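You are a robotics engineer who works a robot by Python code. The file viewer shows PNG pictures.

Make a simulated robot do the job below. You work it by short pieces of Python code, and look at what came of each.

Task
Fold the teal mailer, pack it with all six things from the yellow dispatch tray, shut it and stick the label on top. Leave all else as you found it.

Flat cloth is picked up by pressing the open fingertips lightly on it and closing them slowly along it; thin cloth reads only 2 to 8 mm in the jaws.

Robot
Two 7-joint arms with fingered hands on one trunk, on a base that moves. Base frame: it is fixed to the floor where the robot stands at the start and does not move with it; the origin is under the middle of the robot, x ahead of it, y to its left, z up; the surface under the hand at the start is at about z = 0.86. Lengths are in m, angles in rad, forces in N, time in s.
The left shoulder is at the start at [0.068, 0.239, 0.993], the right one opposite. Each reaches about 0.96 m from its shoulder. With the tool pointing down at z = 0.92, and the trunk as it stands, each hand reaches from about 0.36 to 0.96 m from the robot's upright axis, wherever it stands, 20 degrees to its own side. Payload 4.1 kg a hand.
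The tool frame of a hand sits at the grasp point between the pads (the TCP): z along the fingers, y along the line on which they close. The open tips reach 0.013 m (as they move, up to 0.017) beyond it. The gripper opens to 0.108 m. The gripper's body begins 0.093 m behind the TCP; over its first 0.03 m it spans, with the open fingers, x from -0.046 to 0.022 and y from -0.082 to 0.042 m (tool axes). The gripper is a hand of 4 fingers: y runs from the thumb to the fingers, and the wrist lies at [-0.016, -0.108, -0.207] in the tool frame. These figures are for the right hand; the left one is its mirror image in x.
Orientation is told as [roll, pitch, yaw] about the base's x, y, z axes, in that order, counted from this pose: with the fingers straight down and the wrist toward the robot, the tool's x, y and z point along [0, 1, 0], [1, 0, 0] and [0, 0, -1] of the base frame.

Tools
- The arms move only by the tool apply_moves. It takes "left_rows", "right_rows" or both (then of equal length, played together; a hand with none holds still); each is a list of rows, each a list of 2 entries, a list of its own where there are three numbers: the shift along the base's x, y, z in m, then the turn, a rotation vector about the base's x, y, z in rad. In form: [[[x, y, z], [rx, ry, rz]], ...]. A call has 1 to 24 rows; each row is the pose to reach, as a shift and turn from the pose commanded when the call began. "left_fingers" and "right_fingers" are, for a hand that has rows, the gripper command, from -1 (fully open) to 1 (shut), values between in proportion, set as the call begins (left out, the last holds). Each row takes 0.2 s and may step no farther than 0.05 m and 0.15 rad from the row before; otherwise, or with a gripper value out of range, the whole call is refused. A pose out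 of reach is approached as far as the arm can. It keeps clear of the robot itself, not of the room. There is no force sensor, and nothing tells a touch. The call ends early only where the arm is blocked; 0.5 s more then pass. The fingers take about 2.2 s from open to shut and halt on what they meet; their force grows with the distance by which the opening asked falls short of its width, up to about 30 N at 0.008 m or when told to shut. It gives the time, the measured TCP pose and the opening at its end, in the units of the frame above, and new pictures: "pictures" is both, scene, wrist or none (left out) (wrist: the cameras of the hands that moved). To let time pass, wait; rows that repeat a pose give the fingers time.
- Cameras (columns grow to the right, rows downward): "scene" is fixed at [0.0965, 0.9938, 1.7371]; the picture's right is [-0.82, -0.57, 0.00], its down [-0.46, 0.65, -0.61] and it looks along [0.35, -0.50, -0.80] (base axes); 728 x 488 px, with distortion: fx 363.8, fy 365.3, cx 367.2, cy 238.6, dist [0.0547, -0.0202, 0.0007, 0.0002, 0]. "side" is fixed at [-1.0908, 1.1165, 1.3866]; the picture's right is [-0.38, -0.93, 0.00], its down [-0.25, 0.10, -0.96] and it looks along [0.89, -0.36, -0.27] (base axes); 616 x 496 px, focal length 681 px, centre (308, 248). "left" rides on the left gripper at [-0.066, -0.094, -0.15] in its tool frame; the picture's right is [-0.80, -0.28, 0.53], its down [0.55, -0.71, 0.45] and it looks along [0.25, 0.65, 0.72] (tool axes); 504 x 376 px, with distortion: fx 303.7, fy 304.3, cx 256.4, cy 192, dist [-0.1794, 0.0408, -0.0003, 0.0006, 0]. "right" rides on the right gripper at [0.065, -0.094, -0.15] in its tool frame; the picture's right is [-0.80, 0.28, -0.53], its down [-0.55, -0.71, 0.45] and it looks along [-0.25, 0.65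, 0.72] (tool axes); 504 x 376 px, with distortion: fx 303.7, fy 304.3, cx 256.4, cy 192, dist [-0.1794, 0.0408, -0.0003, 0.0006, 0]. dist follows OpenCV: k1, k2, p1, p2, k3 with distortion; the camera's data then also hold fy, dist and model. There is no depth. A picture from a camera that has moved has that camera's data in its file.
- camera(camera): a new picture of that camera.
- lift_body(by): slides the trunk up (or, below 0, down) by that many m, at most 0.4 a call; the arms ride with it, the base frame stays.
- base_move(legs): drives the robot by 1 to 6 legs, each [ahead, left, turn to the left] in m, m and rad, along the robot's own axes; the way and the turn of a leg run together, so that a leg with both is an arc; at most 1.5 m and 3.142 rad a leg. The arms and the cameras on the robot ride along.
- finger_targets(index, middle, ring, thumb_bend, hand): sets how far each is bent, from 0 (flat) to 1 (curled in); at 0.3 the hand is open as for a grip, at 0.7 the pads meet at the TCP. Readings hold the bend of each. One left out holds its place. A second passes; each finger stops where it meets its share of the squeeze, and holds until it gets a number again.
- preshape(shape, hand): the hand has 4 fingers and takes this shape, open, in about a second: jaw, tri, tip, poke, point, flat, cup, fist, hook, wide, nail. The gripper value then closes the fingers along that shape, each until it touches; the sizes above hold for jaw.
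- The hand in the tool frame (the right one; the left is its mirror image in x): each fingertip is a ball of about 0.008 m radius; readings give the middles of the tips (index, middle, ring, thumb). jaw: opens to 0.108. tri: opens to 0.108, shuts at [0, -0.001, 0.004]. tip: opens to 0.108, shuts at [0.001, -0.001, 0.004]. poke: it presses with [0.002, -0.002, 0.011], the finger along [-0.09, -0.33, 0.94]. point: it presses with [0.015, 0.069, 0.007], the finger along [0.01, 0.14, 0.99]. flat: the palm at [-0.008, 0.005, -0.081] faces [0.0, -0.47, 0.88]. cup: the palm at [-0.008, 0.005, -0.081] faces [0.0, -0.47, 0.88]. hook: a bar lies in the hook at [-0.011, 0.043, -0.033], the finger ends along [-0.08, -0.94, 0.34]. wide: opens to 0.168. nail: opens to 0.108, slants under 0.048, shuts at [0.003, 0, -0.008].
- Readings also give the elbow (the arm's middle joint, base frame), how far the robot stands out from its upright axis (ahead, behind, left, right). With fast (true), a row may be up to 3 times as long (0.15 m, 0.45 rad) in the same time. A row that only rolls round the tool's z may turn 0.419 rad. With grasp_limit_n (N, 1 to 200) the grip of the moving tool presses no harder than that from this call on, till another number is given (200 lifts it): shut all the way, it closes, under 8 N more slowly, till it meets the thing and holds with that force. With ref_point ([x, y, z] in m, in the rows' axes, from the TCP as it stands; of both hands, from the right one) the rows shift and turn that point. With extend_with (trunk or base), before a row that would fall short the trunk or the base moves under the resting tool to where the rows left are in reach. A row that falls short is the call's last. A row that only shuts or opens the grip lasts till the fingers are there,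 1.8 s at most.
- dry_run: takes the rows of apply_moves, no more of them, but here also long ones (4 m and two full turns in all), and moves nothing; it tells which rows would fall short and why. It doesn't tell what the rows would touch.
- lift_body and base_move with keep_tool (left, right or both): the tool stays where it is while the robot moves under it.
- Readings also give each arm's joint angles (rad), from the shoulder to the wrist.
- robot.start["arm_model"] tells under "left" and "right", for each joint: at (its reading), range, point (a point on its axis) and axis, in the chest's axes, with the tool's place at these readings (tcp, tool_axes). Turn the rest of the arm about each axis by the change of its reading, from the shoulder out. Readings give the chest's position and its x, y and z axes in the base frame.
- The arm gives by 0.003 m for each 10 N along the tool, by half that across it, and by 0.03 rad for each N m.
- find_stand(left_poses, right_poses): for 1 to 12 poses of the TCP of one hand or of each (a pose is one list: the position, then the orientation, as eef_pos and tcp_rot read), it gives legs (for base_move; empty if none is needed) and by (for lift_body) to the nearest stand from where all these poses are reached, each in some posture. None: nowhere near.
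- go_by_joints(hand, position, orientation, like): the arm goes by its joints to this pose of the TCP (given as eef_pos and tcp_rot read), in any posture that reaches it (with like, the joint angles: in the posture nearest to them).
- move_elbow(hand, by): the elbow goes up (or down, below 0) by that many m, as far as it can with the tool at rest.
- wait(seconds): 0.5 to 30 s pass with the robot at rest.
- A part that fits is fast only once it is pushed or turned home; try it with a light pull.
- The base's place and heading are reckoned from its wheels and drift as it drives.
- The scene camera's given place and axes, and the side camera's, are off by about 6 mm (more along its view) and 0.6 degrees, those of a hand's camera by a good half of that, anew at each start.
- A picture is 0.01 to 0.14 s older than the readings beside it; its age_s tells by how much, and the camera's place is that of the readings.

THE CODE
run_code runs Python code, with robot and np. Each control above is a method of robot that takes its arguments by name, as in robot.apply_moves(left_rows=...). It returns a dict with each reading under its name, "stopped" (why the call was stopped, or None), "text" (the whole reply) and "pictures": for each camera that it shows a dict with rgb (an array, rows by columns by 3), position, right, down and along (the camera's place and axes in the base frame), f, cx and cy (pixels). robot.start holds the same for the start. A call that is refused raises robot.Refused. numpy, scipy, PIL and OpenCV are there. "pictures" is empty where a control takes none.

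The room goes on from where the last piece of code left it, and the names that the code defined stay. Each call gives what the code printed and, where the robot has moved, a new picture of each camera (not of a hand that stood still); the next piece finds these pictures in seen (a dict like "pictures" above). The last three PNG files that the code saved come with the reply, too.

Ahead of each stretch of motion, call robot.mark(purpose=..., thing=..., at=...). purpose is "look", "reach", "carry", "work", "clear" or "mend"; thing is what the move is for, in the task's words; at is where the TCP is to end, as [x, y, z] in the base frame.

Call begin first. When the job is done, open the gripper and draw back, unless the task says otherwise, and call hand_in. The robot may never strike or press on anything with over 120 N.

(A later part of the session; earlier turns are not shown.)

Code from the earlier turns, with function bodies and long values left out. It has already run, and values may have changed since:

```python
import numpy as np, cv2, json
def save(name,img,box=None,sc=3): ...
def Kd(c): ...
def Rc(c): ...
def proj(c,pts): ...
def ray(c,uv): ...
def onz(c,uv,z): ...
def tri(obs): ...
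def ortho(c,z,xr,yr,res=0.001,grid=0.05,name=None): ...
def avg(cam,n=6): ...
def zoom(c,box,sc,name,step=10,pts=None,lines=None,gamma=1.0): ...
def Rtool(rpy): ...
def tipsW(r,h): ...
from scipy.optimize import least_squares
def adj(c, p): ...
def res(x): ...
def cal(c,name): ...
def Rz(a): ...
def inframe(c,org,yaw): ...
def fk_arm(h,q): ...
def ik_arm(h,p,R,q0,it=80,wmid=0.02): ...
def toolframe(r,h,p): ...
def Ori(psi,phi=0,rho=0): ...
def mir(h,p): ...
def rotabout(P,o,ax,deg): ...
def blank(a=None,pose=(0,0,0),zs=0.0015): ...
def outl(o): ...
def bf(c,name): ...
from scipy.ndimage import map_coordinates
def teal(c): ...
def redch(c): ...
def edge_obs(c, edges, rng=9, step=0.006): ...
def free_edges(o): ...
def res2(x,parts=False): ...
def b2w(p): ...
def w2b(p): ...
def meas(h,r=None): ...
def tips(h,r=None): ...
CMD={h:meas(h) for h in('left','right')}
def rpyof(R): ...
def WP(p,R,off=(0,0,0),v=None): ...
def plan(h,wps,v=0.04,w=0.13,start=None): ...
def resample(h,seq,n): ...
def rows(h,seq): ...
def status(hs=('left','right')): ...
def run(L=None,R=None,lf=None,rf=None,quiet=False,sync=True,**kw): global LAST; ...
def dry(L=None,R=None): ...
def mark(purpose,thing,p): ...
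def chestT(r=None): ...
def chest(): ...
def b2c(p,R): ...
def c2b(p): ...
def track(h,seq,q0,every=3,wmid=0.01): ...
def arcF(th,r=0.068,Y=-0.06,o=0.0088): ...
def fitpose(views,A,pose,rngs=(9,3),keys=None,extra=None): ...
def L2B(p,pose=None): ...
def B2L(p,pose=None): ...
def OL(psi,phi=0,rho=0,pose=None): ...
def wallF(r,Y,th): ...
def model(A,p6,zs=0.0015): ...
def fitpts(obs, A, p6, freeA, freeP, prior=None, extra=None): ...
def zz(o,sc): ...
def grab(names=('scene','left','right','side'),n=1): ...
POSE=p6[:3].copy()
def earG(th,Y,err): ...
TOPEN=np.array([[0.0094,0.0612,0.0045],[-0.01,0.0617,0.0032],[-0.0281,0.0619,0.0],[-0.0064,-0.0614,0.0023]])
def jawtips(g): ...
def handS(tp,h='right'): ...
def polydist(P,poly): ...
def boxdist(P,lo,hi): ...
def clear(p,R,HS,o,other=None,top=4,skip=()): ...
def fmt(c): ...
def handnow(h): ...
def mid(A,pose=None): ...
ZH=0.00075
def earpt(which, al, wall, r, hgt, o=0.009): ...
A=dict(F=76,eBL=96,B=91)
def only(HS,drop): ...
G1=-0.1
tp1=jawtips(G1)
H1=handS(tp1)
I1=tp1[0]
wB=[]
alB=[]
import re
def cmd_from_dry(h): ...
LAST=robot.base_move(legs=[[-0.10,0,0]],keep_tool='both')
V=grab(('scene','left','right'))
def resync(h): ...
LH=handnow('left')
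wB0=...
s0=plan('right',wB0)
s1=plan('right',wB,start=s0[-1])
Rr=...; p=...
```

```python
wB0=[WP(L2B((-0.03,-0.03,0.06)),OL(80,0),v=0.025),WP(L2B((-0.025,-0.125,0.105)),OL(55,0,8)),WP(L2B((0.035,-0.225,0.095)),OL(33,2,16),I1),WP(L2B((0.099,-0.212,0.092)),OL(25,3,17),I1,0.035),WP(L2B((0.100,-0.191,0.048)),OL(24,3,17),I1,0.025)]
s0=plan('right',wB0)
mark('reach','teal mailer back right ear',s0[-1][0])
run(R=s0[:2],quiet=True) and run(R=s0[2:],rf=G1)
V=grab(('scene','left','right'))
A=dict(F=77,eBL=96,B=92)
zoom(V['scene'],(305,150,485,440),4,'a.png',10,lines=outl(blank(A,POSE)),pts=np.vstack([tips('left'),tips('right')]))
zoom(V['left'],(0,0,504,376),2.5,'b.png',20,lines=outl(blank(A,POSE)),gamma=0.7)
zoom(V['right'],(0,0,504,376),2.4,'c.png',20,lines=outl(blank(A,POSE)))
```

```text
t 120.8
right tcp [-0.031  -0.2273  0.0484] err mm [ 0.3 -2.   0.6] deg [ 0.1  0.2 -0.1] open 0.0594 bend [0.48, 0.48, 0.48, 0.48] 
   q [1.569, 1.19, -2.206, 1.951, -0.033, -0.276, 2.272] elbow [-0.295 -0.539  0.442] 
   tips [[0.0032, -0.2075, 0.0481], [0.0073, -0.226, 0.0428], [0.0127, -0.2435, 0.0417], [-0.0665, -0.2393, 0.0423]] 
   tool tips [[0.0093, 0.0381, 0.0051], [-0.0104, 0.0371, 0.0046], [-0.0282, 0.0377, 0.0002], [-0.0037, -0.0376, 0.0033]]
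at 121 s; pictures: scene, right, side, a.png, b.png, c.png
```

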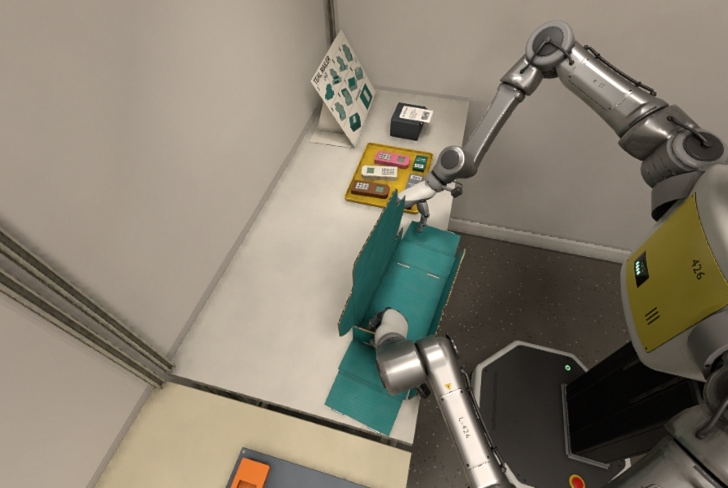

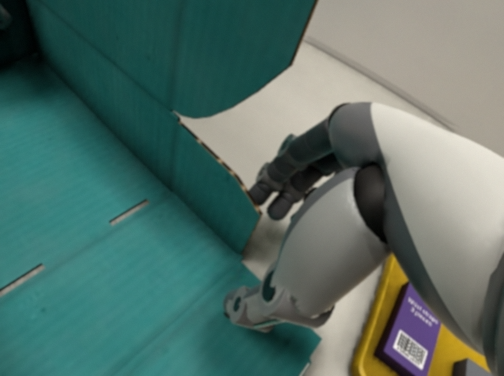

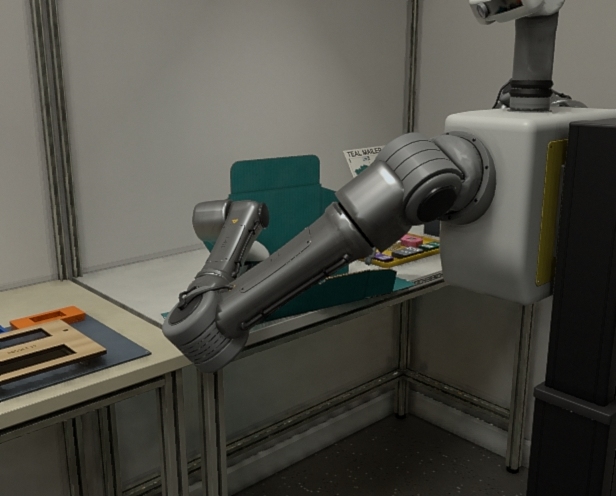

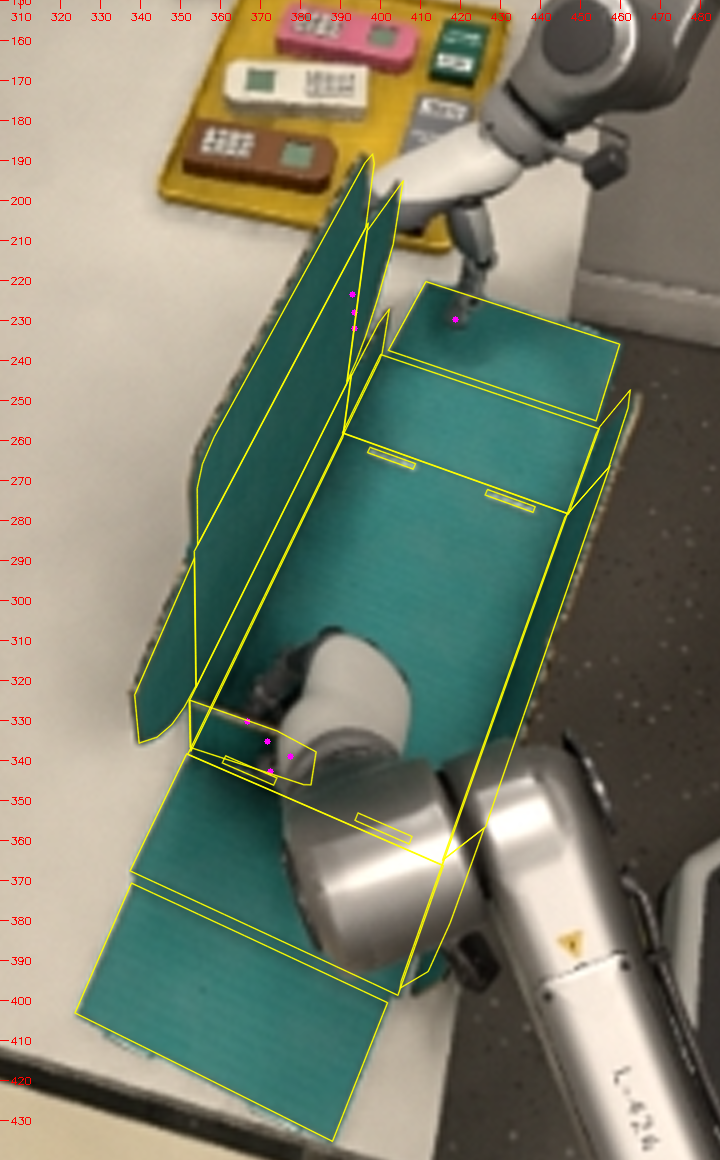

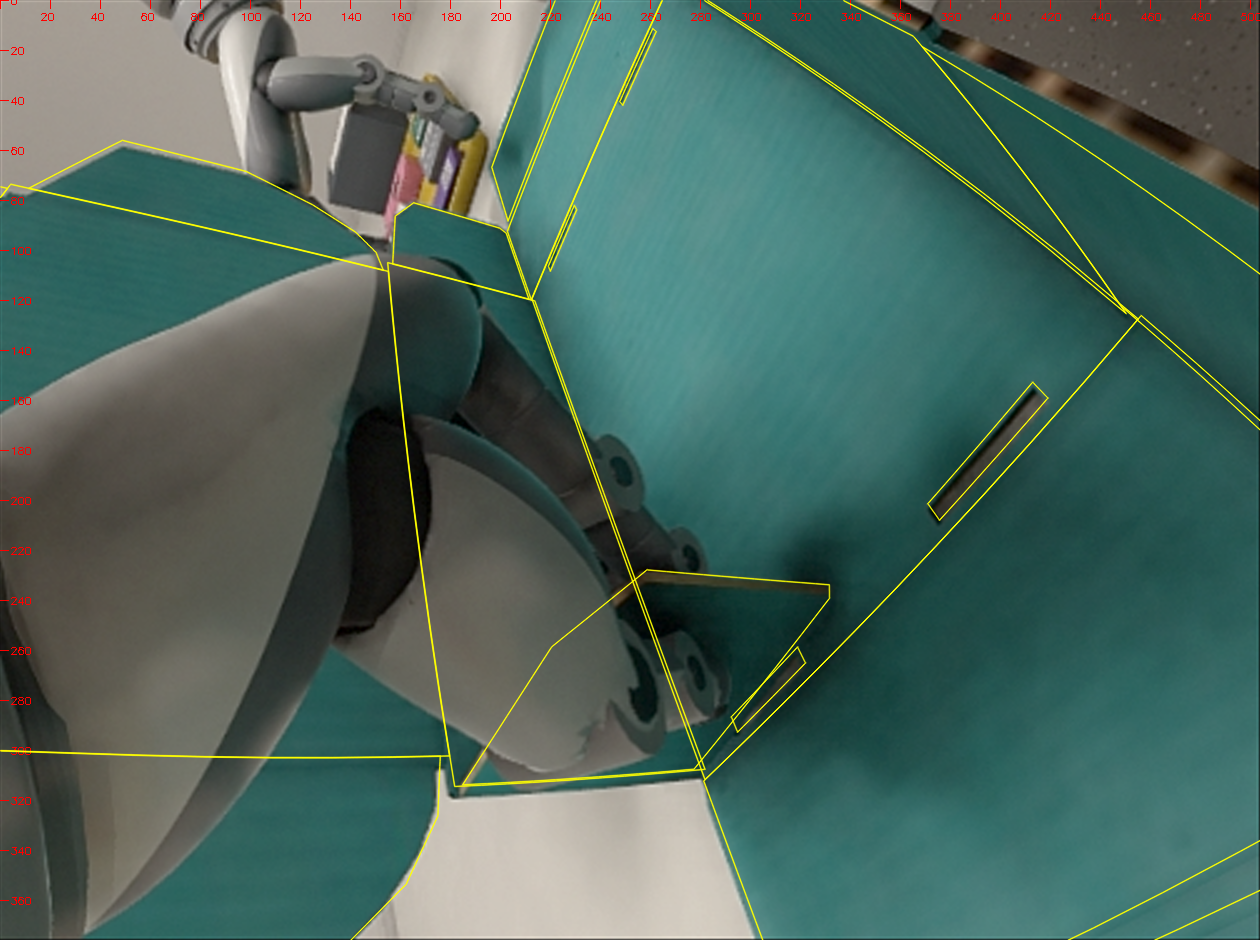

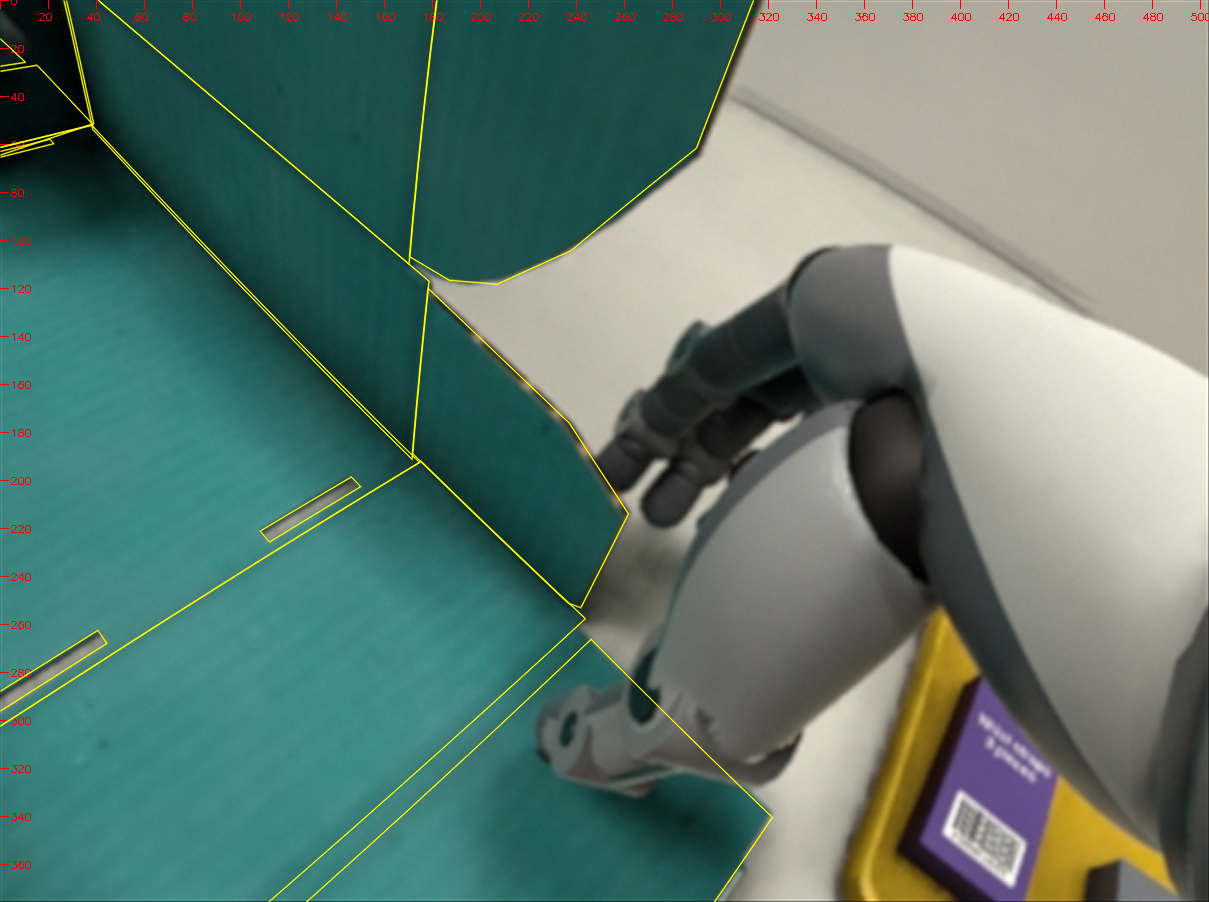

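```python
I1=np.array([0.0093,0.0381,0.0051])
wB=[]
for al,ps,ph,ro in((0,24,3,17),(15,23,4,15),(30,22,6,13),(45,21,8,11),(60,18,10,9),(75,16,12,7),(90,13,15,6),(105,10,18,5),(120,6,20,5),(135,3,22,5),(150,-2,25,5),(162,-5,26,5),(170,-6,26,5),(175,-6,26,5)):
    wB.append(WP(L2B(earpt('BR',al,91.5,0.061,0.044+0.008*al/174)),OL(ps,ph,ro),I1))
s1=plan('right',wB)
mark('work','teal mailer back right ear',s1[-1][0])
run(R=s1); status(['left'])
V=grab(('scene','left','right'))
A=dict(F=73,eBL=96,B=92,eBR=170)
zoom(V['scene'],(305,150,485,440),4,'a.png',10,lines=outl(blank(A,POSE)),pts=np.vstack([tips('left'),tips('right')]))
zoom(V['left'],(0,0,504,376),2.5,'b.png',20,lines=outl(blank(A,POSE)),gamma=0.7)
zoom(V['right'],(0,0,504,376),2.4,'c.png',20,lines=outl(blank(A,POSE)))
```

```text
t 124.1
right tcp [-0.0505 -0.0821  0.0411] err mm [-3.5  0.1  1.5] deg [ 0.1 -0.  -0.1] open 0.0583 bend [0.48, 0.49, 0.48, 0.48] 
   q [1.44, 0.592, -2.012, 2.135, 0.227, -1.737, 2.48] elbow [-0.187 -0.364  0.339] 
   tips [[-0.0152, -0.0826, 0.0541], [-0.0192, -0.1009, 0.0517], [-0.024, -0.1184, 0.0552], [-0.0824, -0.0769, 0.0213]] 
   tool tips [[0.0084, 0.0364, 0.0041], [-0.0104, 0.0362, 0.0049], [-0.0282, 0.0377, 0.0002], [-0.0037, -0.0376, 0.0033]]
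left tcp [-0.022   0.1092  0.0374] err mm [0.6 1.3 5.2] deg [-0.1 -0.1  0.2] open 0.0002 bend [0.71, 0.73, 0.72, 0.63] 
   q [0.564, 0.738, -0.548, 2.019, 1.169, -1.15, -0.979] elbow [-0.36   0.43   0.129] 
   tips [[-0.027, 0.112, 0.0311], [-0.0111, 0.1125, 0.0402], [0.0018, 0.1055, 0.0512], [-0.0179, 0.1254, 0.0351]] 
   tool tips [[-0.0078, -0.0019, 0.0027], [0.0103, -0.005, 0.0027], [0.0278, -0.0002, 0.0003], [0.0001, -0.0166, 0.0027]]
at 124 s; pictures: scene, right, side, a.png, b.png, c.png
```

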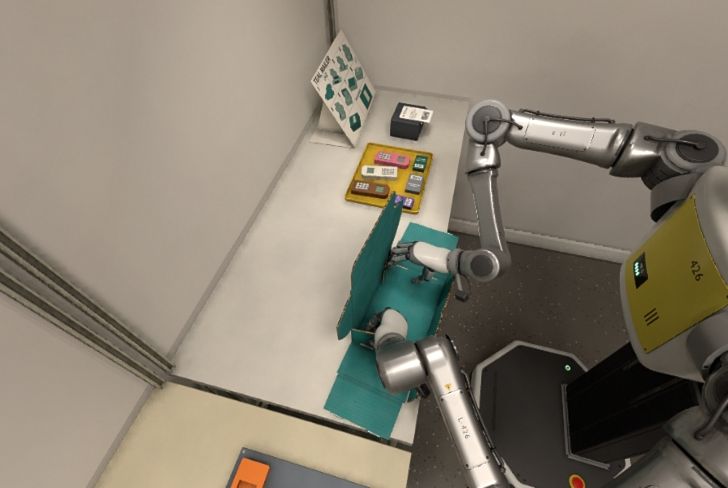

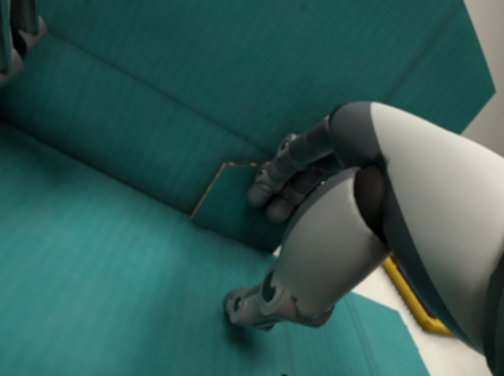

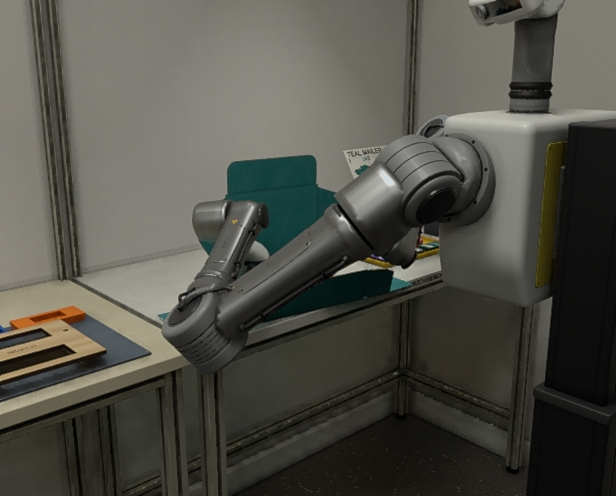

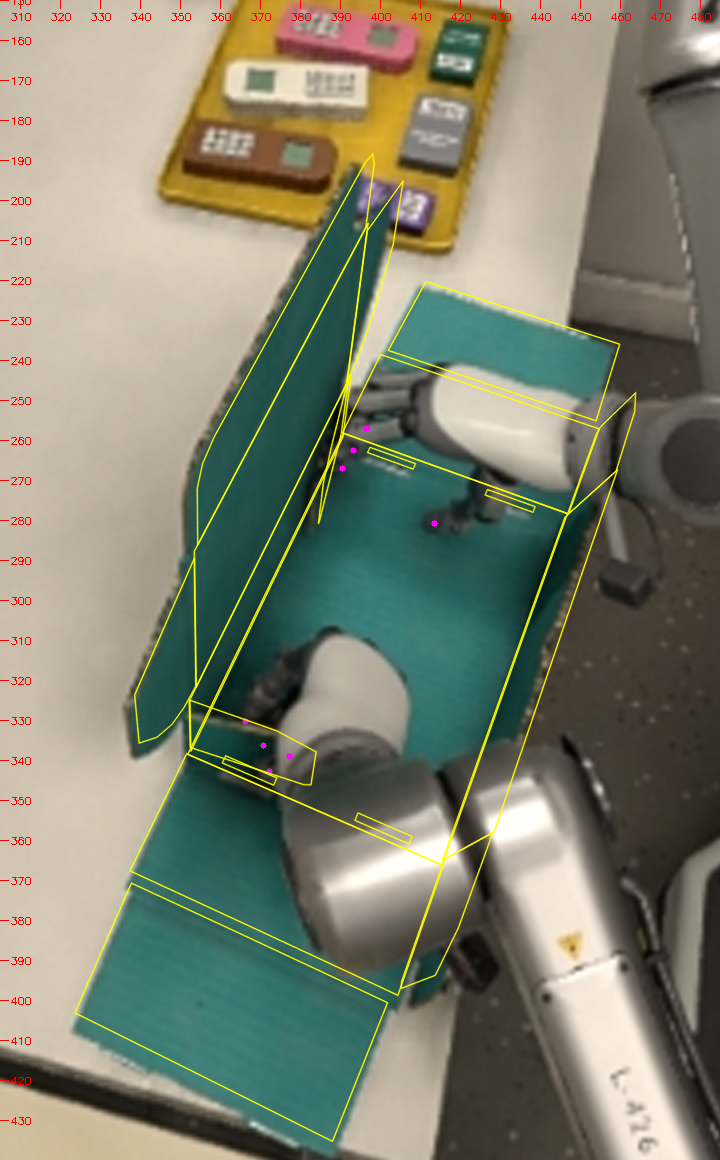

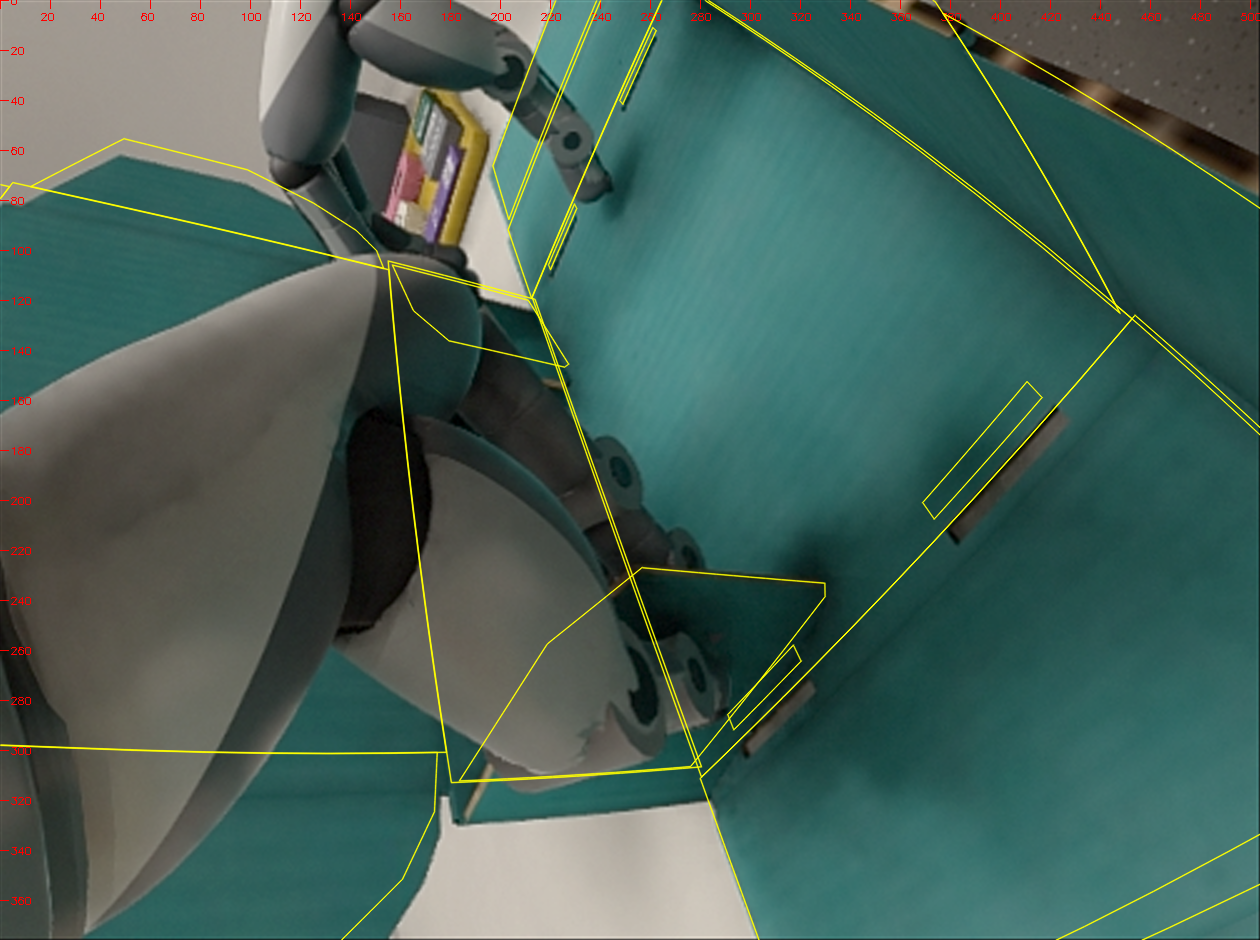

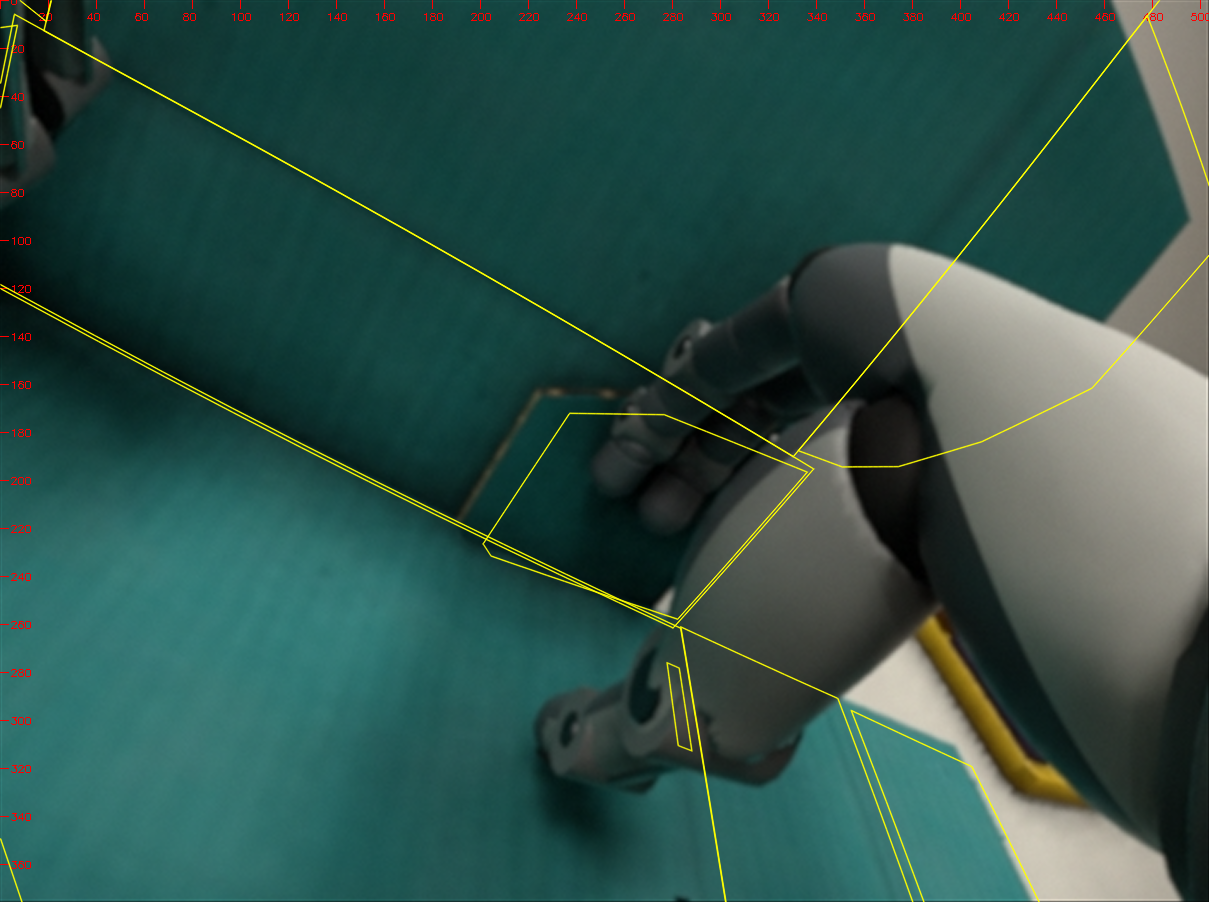

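```python
FREE={'F':[1],'tuck':[0,1,2,3,4,5,6]}
for n in 'LR':
    FREE['w'+n]=[0,1,2,3,4,5]; FREE['eB'+n]=[0,2,3,4]; FREE['eF'+n]=[0,2,3,4]; FREE['i'+n]=[0,1,2]; FREE['s'+n]=[0,2]
    FREE['slot%s1'%n]=[0,2]; FREE['slot%s-1'%n]=[0,2]
def armspheres():
    Pn=[];Rr=[]
    for h in('left','right'):
        a,b=handnow(h); Pn.append(a); Rr.append(b+0.003)
        pts=np.array([c2b(p) for p in fk_arm(h,LAST[h+'_joint angles'])[2]])
        for i,j in((2,3),(3,4),(4,5)):
            Pn.append(np.linspace(pts[i],pts[j],8)); Rr.append(np.full(8,0.062))
    return np.vstack(Pn),np.concatenate(Rr)
def hidden(cpos,Pts,own,o,SP):
    D=Pts-cpos; L=np.linalg.norm(D,axis=1); U=D/L[:,None]; hid=np.zeros(len(Pts),bool)
    W_=SP[0]-cpos; keep=np.linalg.norm(W_,axis=1)>SP[1]+0.012; W_=W_[keep]; rr=SP[1][keep]
    t=U@W_.T; d2=(W_**2).sum(1)[None]-t*t; hid|=((d2<rr**2)&(t>0)&(t<L[:,None])).any(1)
    for k,v in o.items():
        if k.startswith('slot'): continue
        n=np.cross(v[1]-v[0],v[-1]-v[0]); n/=np.linalg.norm(n); den=U@n; tt=((v[0]-cpos)@n)/np.where(abs(den)<1e-6,1e-6,den); Q=cpos+U*tt[:,None]; ins=(tt>0)&(tt<L-0.004)&(own!=k)
        for i in range(len(v)): ins&=np.cross(v[(i+1)%len(v)]-v[i],Q-v[i])@n>=0
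        hid|=ins
    return hid
def autofit(views,A,p6,freeA,freeP=(0,1,2),rngs=(0.012,0.006,0.003),skip=(),show=True):
    A=dict(A); p6=np.array(list(p6)+[0]*(6-len(p6)),float); SP=armspheres()
    for rg in rngs:
        o=model(A,p6,ZH); smp=[]
        for k,idx in FREE.items():
            if k in skip: continue
            v=o[k]; cc=v.mean(0)
            for i in idx:
                j=(i+1)%len(v); L=np.linalg.norm(v[j]-v[i]); d=(v[j]-v[i])/L; n=(v[i]-cc)-d*((v[i]-cc)@d); n/=np.linalg.norm(n)
                if k.startswith('slot'): n=-n
                m=max(1,int(L/0.008))
                for s in (np.arange(m)+0.5)/m:
                    p=v[i]+(v[j]-v[i])*s
                    if k=='F' and abs(s-0.5)<0.06: continue
                    if k[0]=='i' and i==1 and 0.15<abs(s-0.5)<0.42: continue
                    smp.append((k,i,j,s,p,d,n))
        Pm=np.array([s[4] for s in smp]); own=np.array([s[0] for s in smp]); OB=[]
        for c in views:
            t=teal(c); hid=hidden(c['position'],Pm,own,o,SP); uv=proj(c,Pm); dd=proj(c,Pm+np.array([s[5] for s in smp])*0.001)-uv; dn=proj(c,Pm+np.array([s[6] for s in smp])*0.001)-uv
            for q,s in enumerate(smp):
                if hid[q] or not(4<uv[q,0]<t.shape[1]-5 and 4<uv[q,1]<t.shape[0]-5): continue
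                ld=np.linalg.norm(dd[q]); sc=c['f']/np.linalg.norm(Pm[q]-c['position'])
                if ld<0.25*sc*0.001: continue
                nn=np.array([-dd[q,1],dd[q,0]])/ld; e=nn@dn[q]
                if abs(e)<0.12*sc*0.001: continue
                nn*=np.sign(e); Rg=max(2.0,rg*sc); ss=np.arange(-Rg-1,Rg+1,0.25); Q=uv[q]+ss[:,None]*nn
                tv=map_coordinates(t,[Q[:,1],Q[:,0]],order=1,mode='nearest'); g=tv[:-8]-tv[8:]; sm=ss[4:-4]
                sco=g*(tv[:-8]>0.17)*np.exp(-(sm/Rg)**2*0.7); i=sco.argmax()
                if g[i]<0.1 or tv[i]<0.17 or i in(0,len(g)-1): continue
                OB.append((c,q,uv[q]+sm[i]*nn,nn,sc))
        def unpack(x):
            a=dict(A); p=p6.copy()
            for i,k in enumerate(freeA): a[k]=x[i]
            for i,k in enumerate(freeP): p[k]=x[len(freeA)+i]
            return a,p
        grp=[(c,[b for b in OB if b[0] is c]) for c in views]
        x0=np.array([A.get(k,0) for k in freeA]+[p6[k] for k in freeP],float); xs=np.array([1.]*len(freeA)+[0.002 if k in(0,1,3) else 1. for k in freeP])
        def f(x):
            a,p=unpack(x); oo=model(a,p,ZH); r=[]
            for c,g in grp:
                if not g: continue
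                Pq=np.array([oo[smp[b[1]][0]][smp[b[1]][1]]*(1-smp[b[1]][3])+oo[smp[b[1]][0]][smp[b[1]][2]]*smp[b[1]][3] for b in g])
                r.append(((proj(c,Pq)-np.array([b[2] for b in g]))*np.array([b[3] for b in g])).sum(1)/np.array([0.5+b[4]*0.0012 for b in g]))
            return np.concatenate(r+[(x-x0)/xs/15])
        s=least_squares(f,x0,loss='cauchy',x_scale=xs); A,p6=unpack(s.x)
    if show:
        cnt={k:sum(smp[b[1]][0]==k for b in OB) for k in FREE}
        print({k:round(float(v),1) for k,v in A.items()},p6.round(4),'med',np.median(abs(s.fun)).round(2),{k:v for k,v in cnt.items() if v})
    return A,p6
def show(V,A,p6,pts=None,boxes={'scene':((305,150,485,440),4),'left':((0,0,504,376),2.3),'right':((0,0,504,376),2.3),'side':((130,130,460,350),3.5)},gamma=0.75):
    o=model(A,list(p6)+[0]*(6-len(p6)),ZH)
    for (k,c),nm in zip(V.items(),'abc'): zoom(c,boxes[k][0],boxes[k][1],nm+'.png',20,lines=outl(o),pts=pts,gamma=gamma)
A,p6=autofit(list(V.values()),dict(A,F=76),POSE+[0.002,0.007,0.5],['F','B','eBL','eBR']); POSE=p6[:3]
show(V,A,p6); print(B2L(tips('right')),B2L(tips('left')))
```

```text
{'F': 77.1, 'eBL': 100.8, 'B': 91.9, 'eBR': 169.4} [-0.0646  0.0054 -8.1238  0.      0.      0.    ] med 0.27 {'F': 15, 'tuck': 37, 'wL': 27, 'eBL': 21, 'eFL': 4, 'iL': 22, 'sL': 13, 'slotL1': 13, 'slotL-1': 8, 'wR': 40, 'eBR': 10, 'iR': 46, 'slotR1': 14, 'slotR-1': 6}
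[[ 0.0613 -0.0802  0.0541]
 [ 0.0599 -0.0988  0.0517]
 [ 0.0577 -0.1168  0.0552]
 [-0.006  -0.084   0.0213]] [[0.0221 0.1108 0.0311]
 [0.0378 0.1136 0.0402]
 [0.0516 0.1085 0.0512]
 [0.0293 0.1254 0.0351]]
at 124 s; pictures: a.png, b.png, c.png
```

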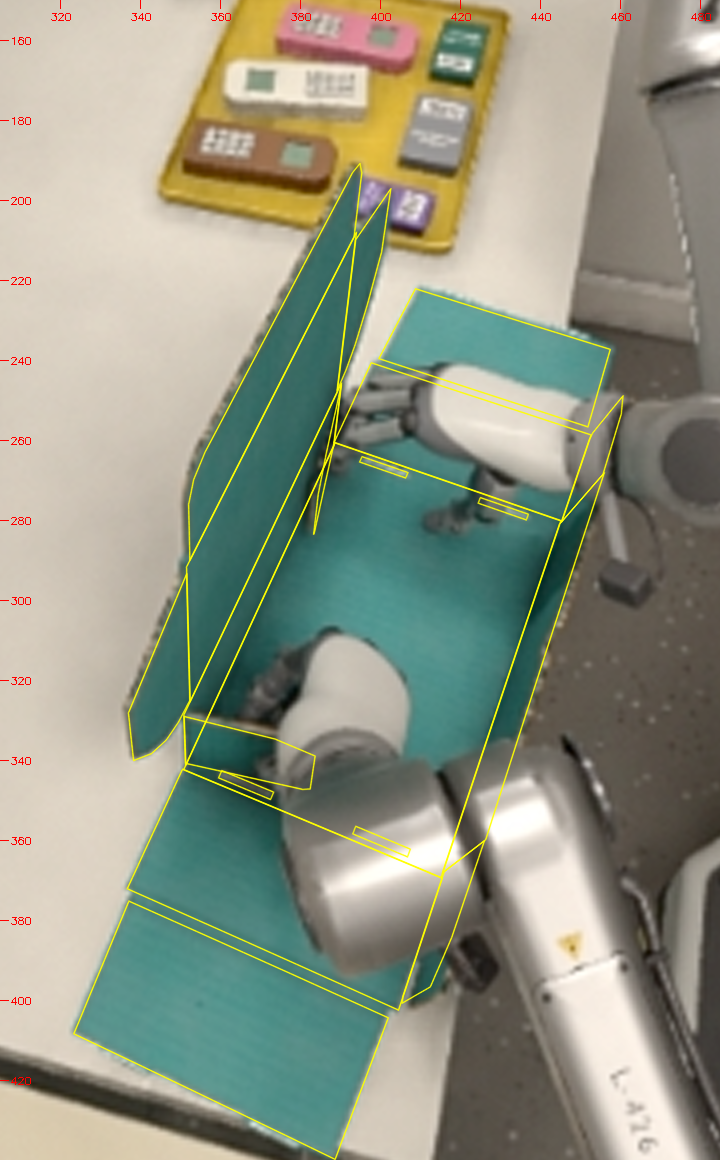

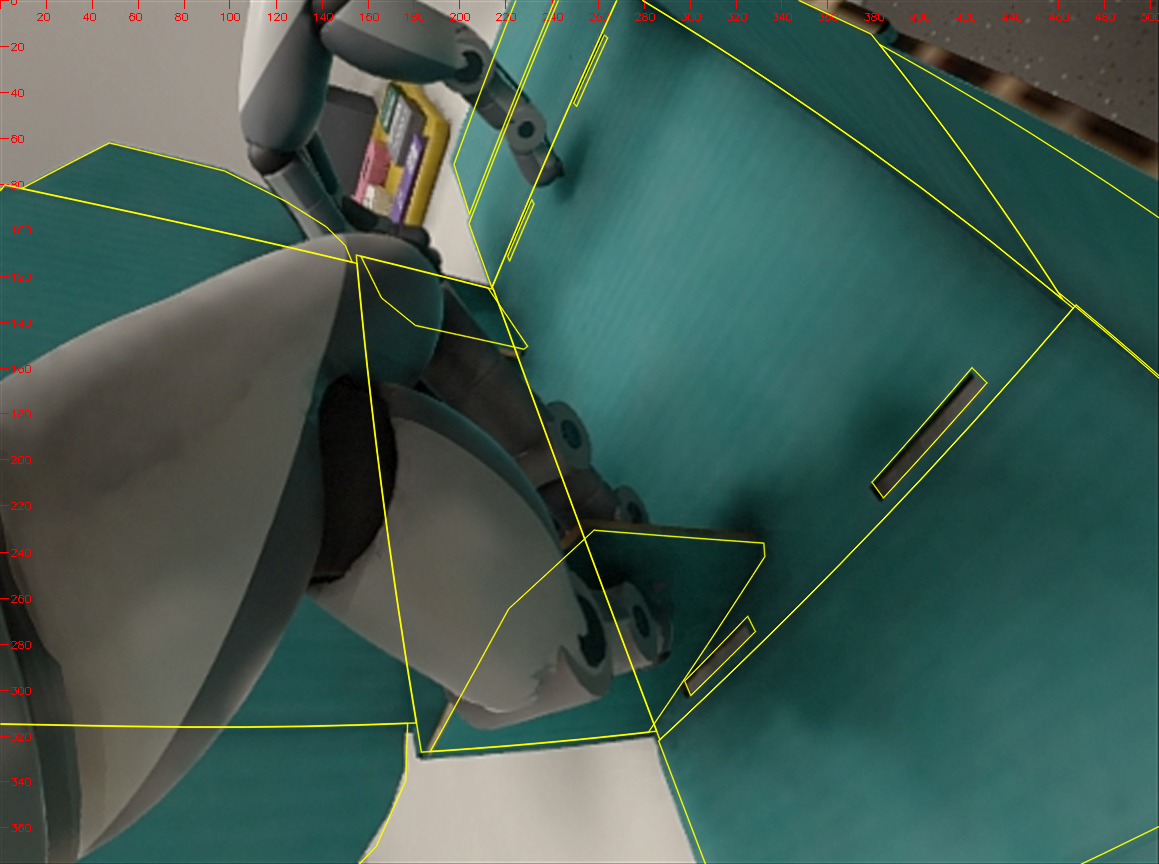

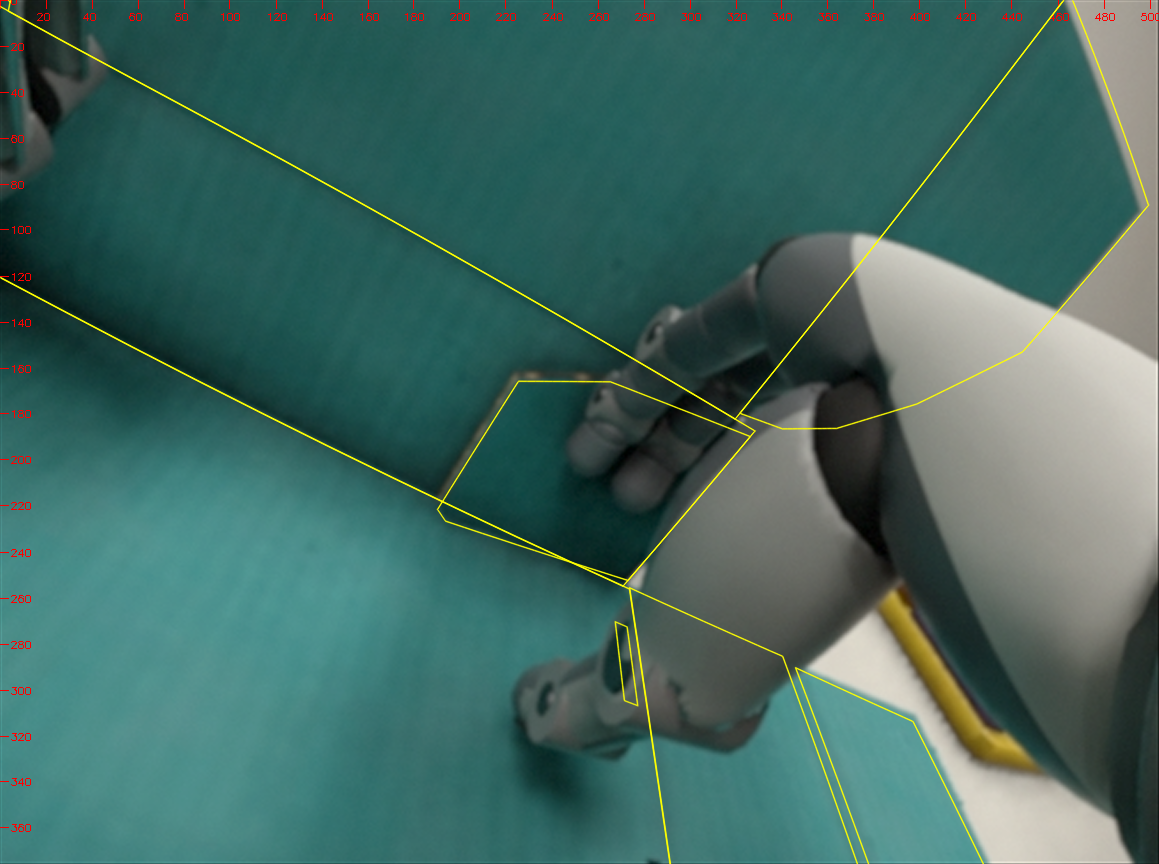

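```python
def lidpt(al,r,Y,wall=91.5,o=0.009):
    # point off the lid's inner face (o>0) or outer face (o<0); al = lid crease angle
    p=rotabout(np.array([0.1625+r,Y,ZH+o]),np.array([0.1625,0,ZH]),[0,-1,0],al); return rotabout(p,np.array([0.0842,0,ZH]),[0,-1,0],wall)
pL,RL=CMD['left']
sR=plan('right',[WP(L2B((0.05,-0.078,0.068)),OL(-5,27,5),I1,0.012),WP(L2B((0.045,-0.07,0.115)),OL(-3,28,4),I1,0.025),WP(L2B(lidpt(8,0.11,-0.04)),OL(0,30,3),I1,0.03)])
n=len(sR); print(n)
dz=np.interp(np.arange(n+2),[0,1,2,n-2,n+1],[0.003,0.007,0.010,0.010,-0.003])
sL=[(pL+[0,0,d],RL) for d in dz]
LH=handnow('left')
for p,Rr in sR: print(fmt(clear(p,Rr,H1,mid(dict(A,eBR=100)),LH,3)))
mark('clear','teal mailer back right ear',sR[-1][0])
run(sL,sR,sync=False)
V=grab(('scene','left','right'))
A,p6=autofit(list(V.values()),dict(A,eBR=92),POSE,['F','B','eBL','eBR']); POSE=p6[:3]
show(V,A,p6)
```

```text
7
eBR/ringM:-2 lid/midP:9 B/midM:13
eBR/ringM:-1 lid/midP:17 B/midM:23
eBR/ringT:15 lid/midP:18 wR/ringP:26
lid/midP:20 wR/ringP:28 eBR/ringT:39
lid/midP:16 wR/ringP:28 tuck/midP:53
lid/midP:12 wR/ringP:30 tuck/midP:33
lid/midP:8 tuck/midP:13 wR/ringP:36
t 127.1
left tcp [-0.0237  0.1087  0.0376] err mm [-1.1  0.8  8.4] deg [-0.  -0.3  0.2] open 0.0002 bend [0.72, 0.73, 0.72, 0.64] 
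   q [0.564, 0.74, -0.553, 2.018, 1.169, -1.147, -0.984] elbow [-0.36   0.431  0.133] 
   tips [[-0.0287, 0.1114, 0.0313], [-0.014, 0.1097, 0.0415], [0.0001, 0.1049, 0.0515], [-0.0195, 0.1238, 0.035]] 
   tool tips [[-0.0078, -0.0019, 0.0027], [0.0101, -0.0026, 0.0014], [0.0278, -0.0002, 0.0003], [0.0001, -0.0156, 0.0031]]
right tcp [-0.0523 -0.0484  0.1731] err mm [-0.3 -1.9  2.1] deg [ 0.   0.3 -0.3] open 0.0595 bend [0.48, 0.48, 0.48, 0.48] 
   q [1.653, 0.649, -1.876, 2.29, 0.372, -1.768, 2.33] elbow [-0.187 -0.356  0.429] 
   tips [[-0.017, -0.0443, 0.188], [-0.0193, -0.0623, 0.1882], [-0.0232, -0.0811, 0.1903], [-0.0834, -0.0474, 0.1514]] 
   tool tips [[0.0089, 0.0372, 0.0045], [-0.0092, 0.0376, 0.0036], [-0.0282, 0.0377, 0.0002], [-0.0037, -0.0376, 0.0033]]
{'F': 77.2, 'eBL': 89.0, 'B': 92.3, 'eBR': 90.5} [-0.0664 -0.006  -8.0113  0.      0.      0.    ] med 0.28 {'F': 22, 'tuck': 43, 'wL': 32, 'eBL': 19, 'eFL': 6, 'iL': 21, 'sL': 11, 'slotL-1': 8, 'wR': 37, 'eBR': 34, 'eFR': 6, 'iR': 5, 'slotR1': 12, 'slotR-1': 12}
at 127 s; pictures: scene, right, side, a.png, b.png, c.png
```

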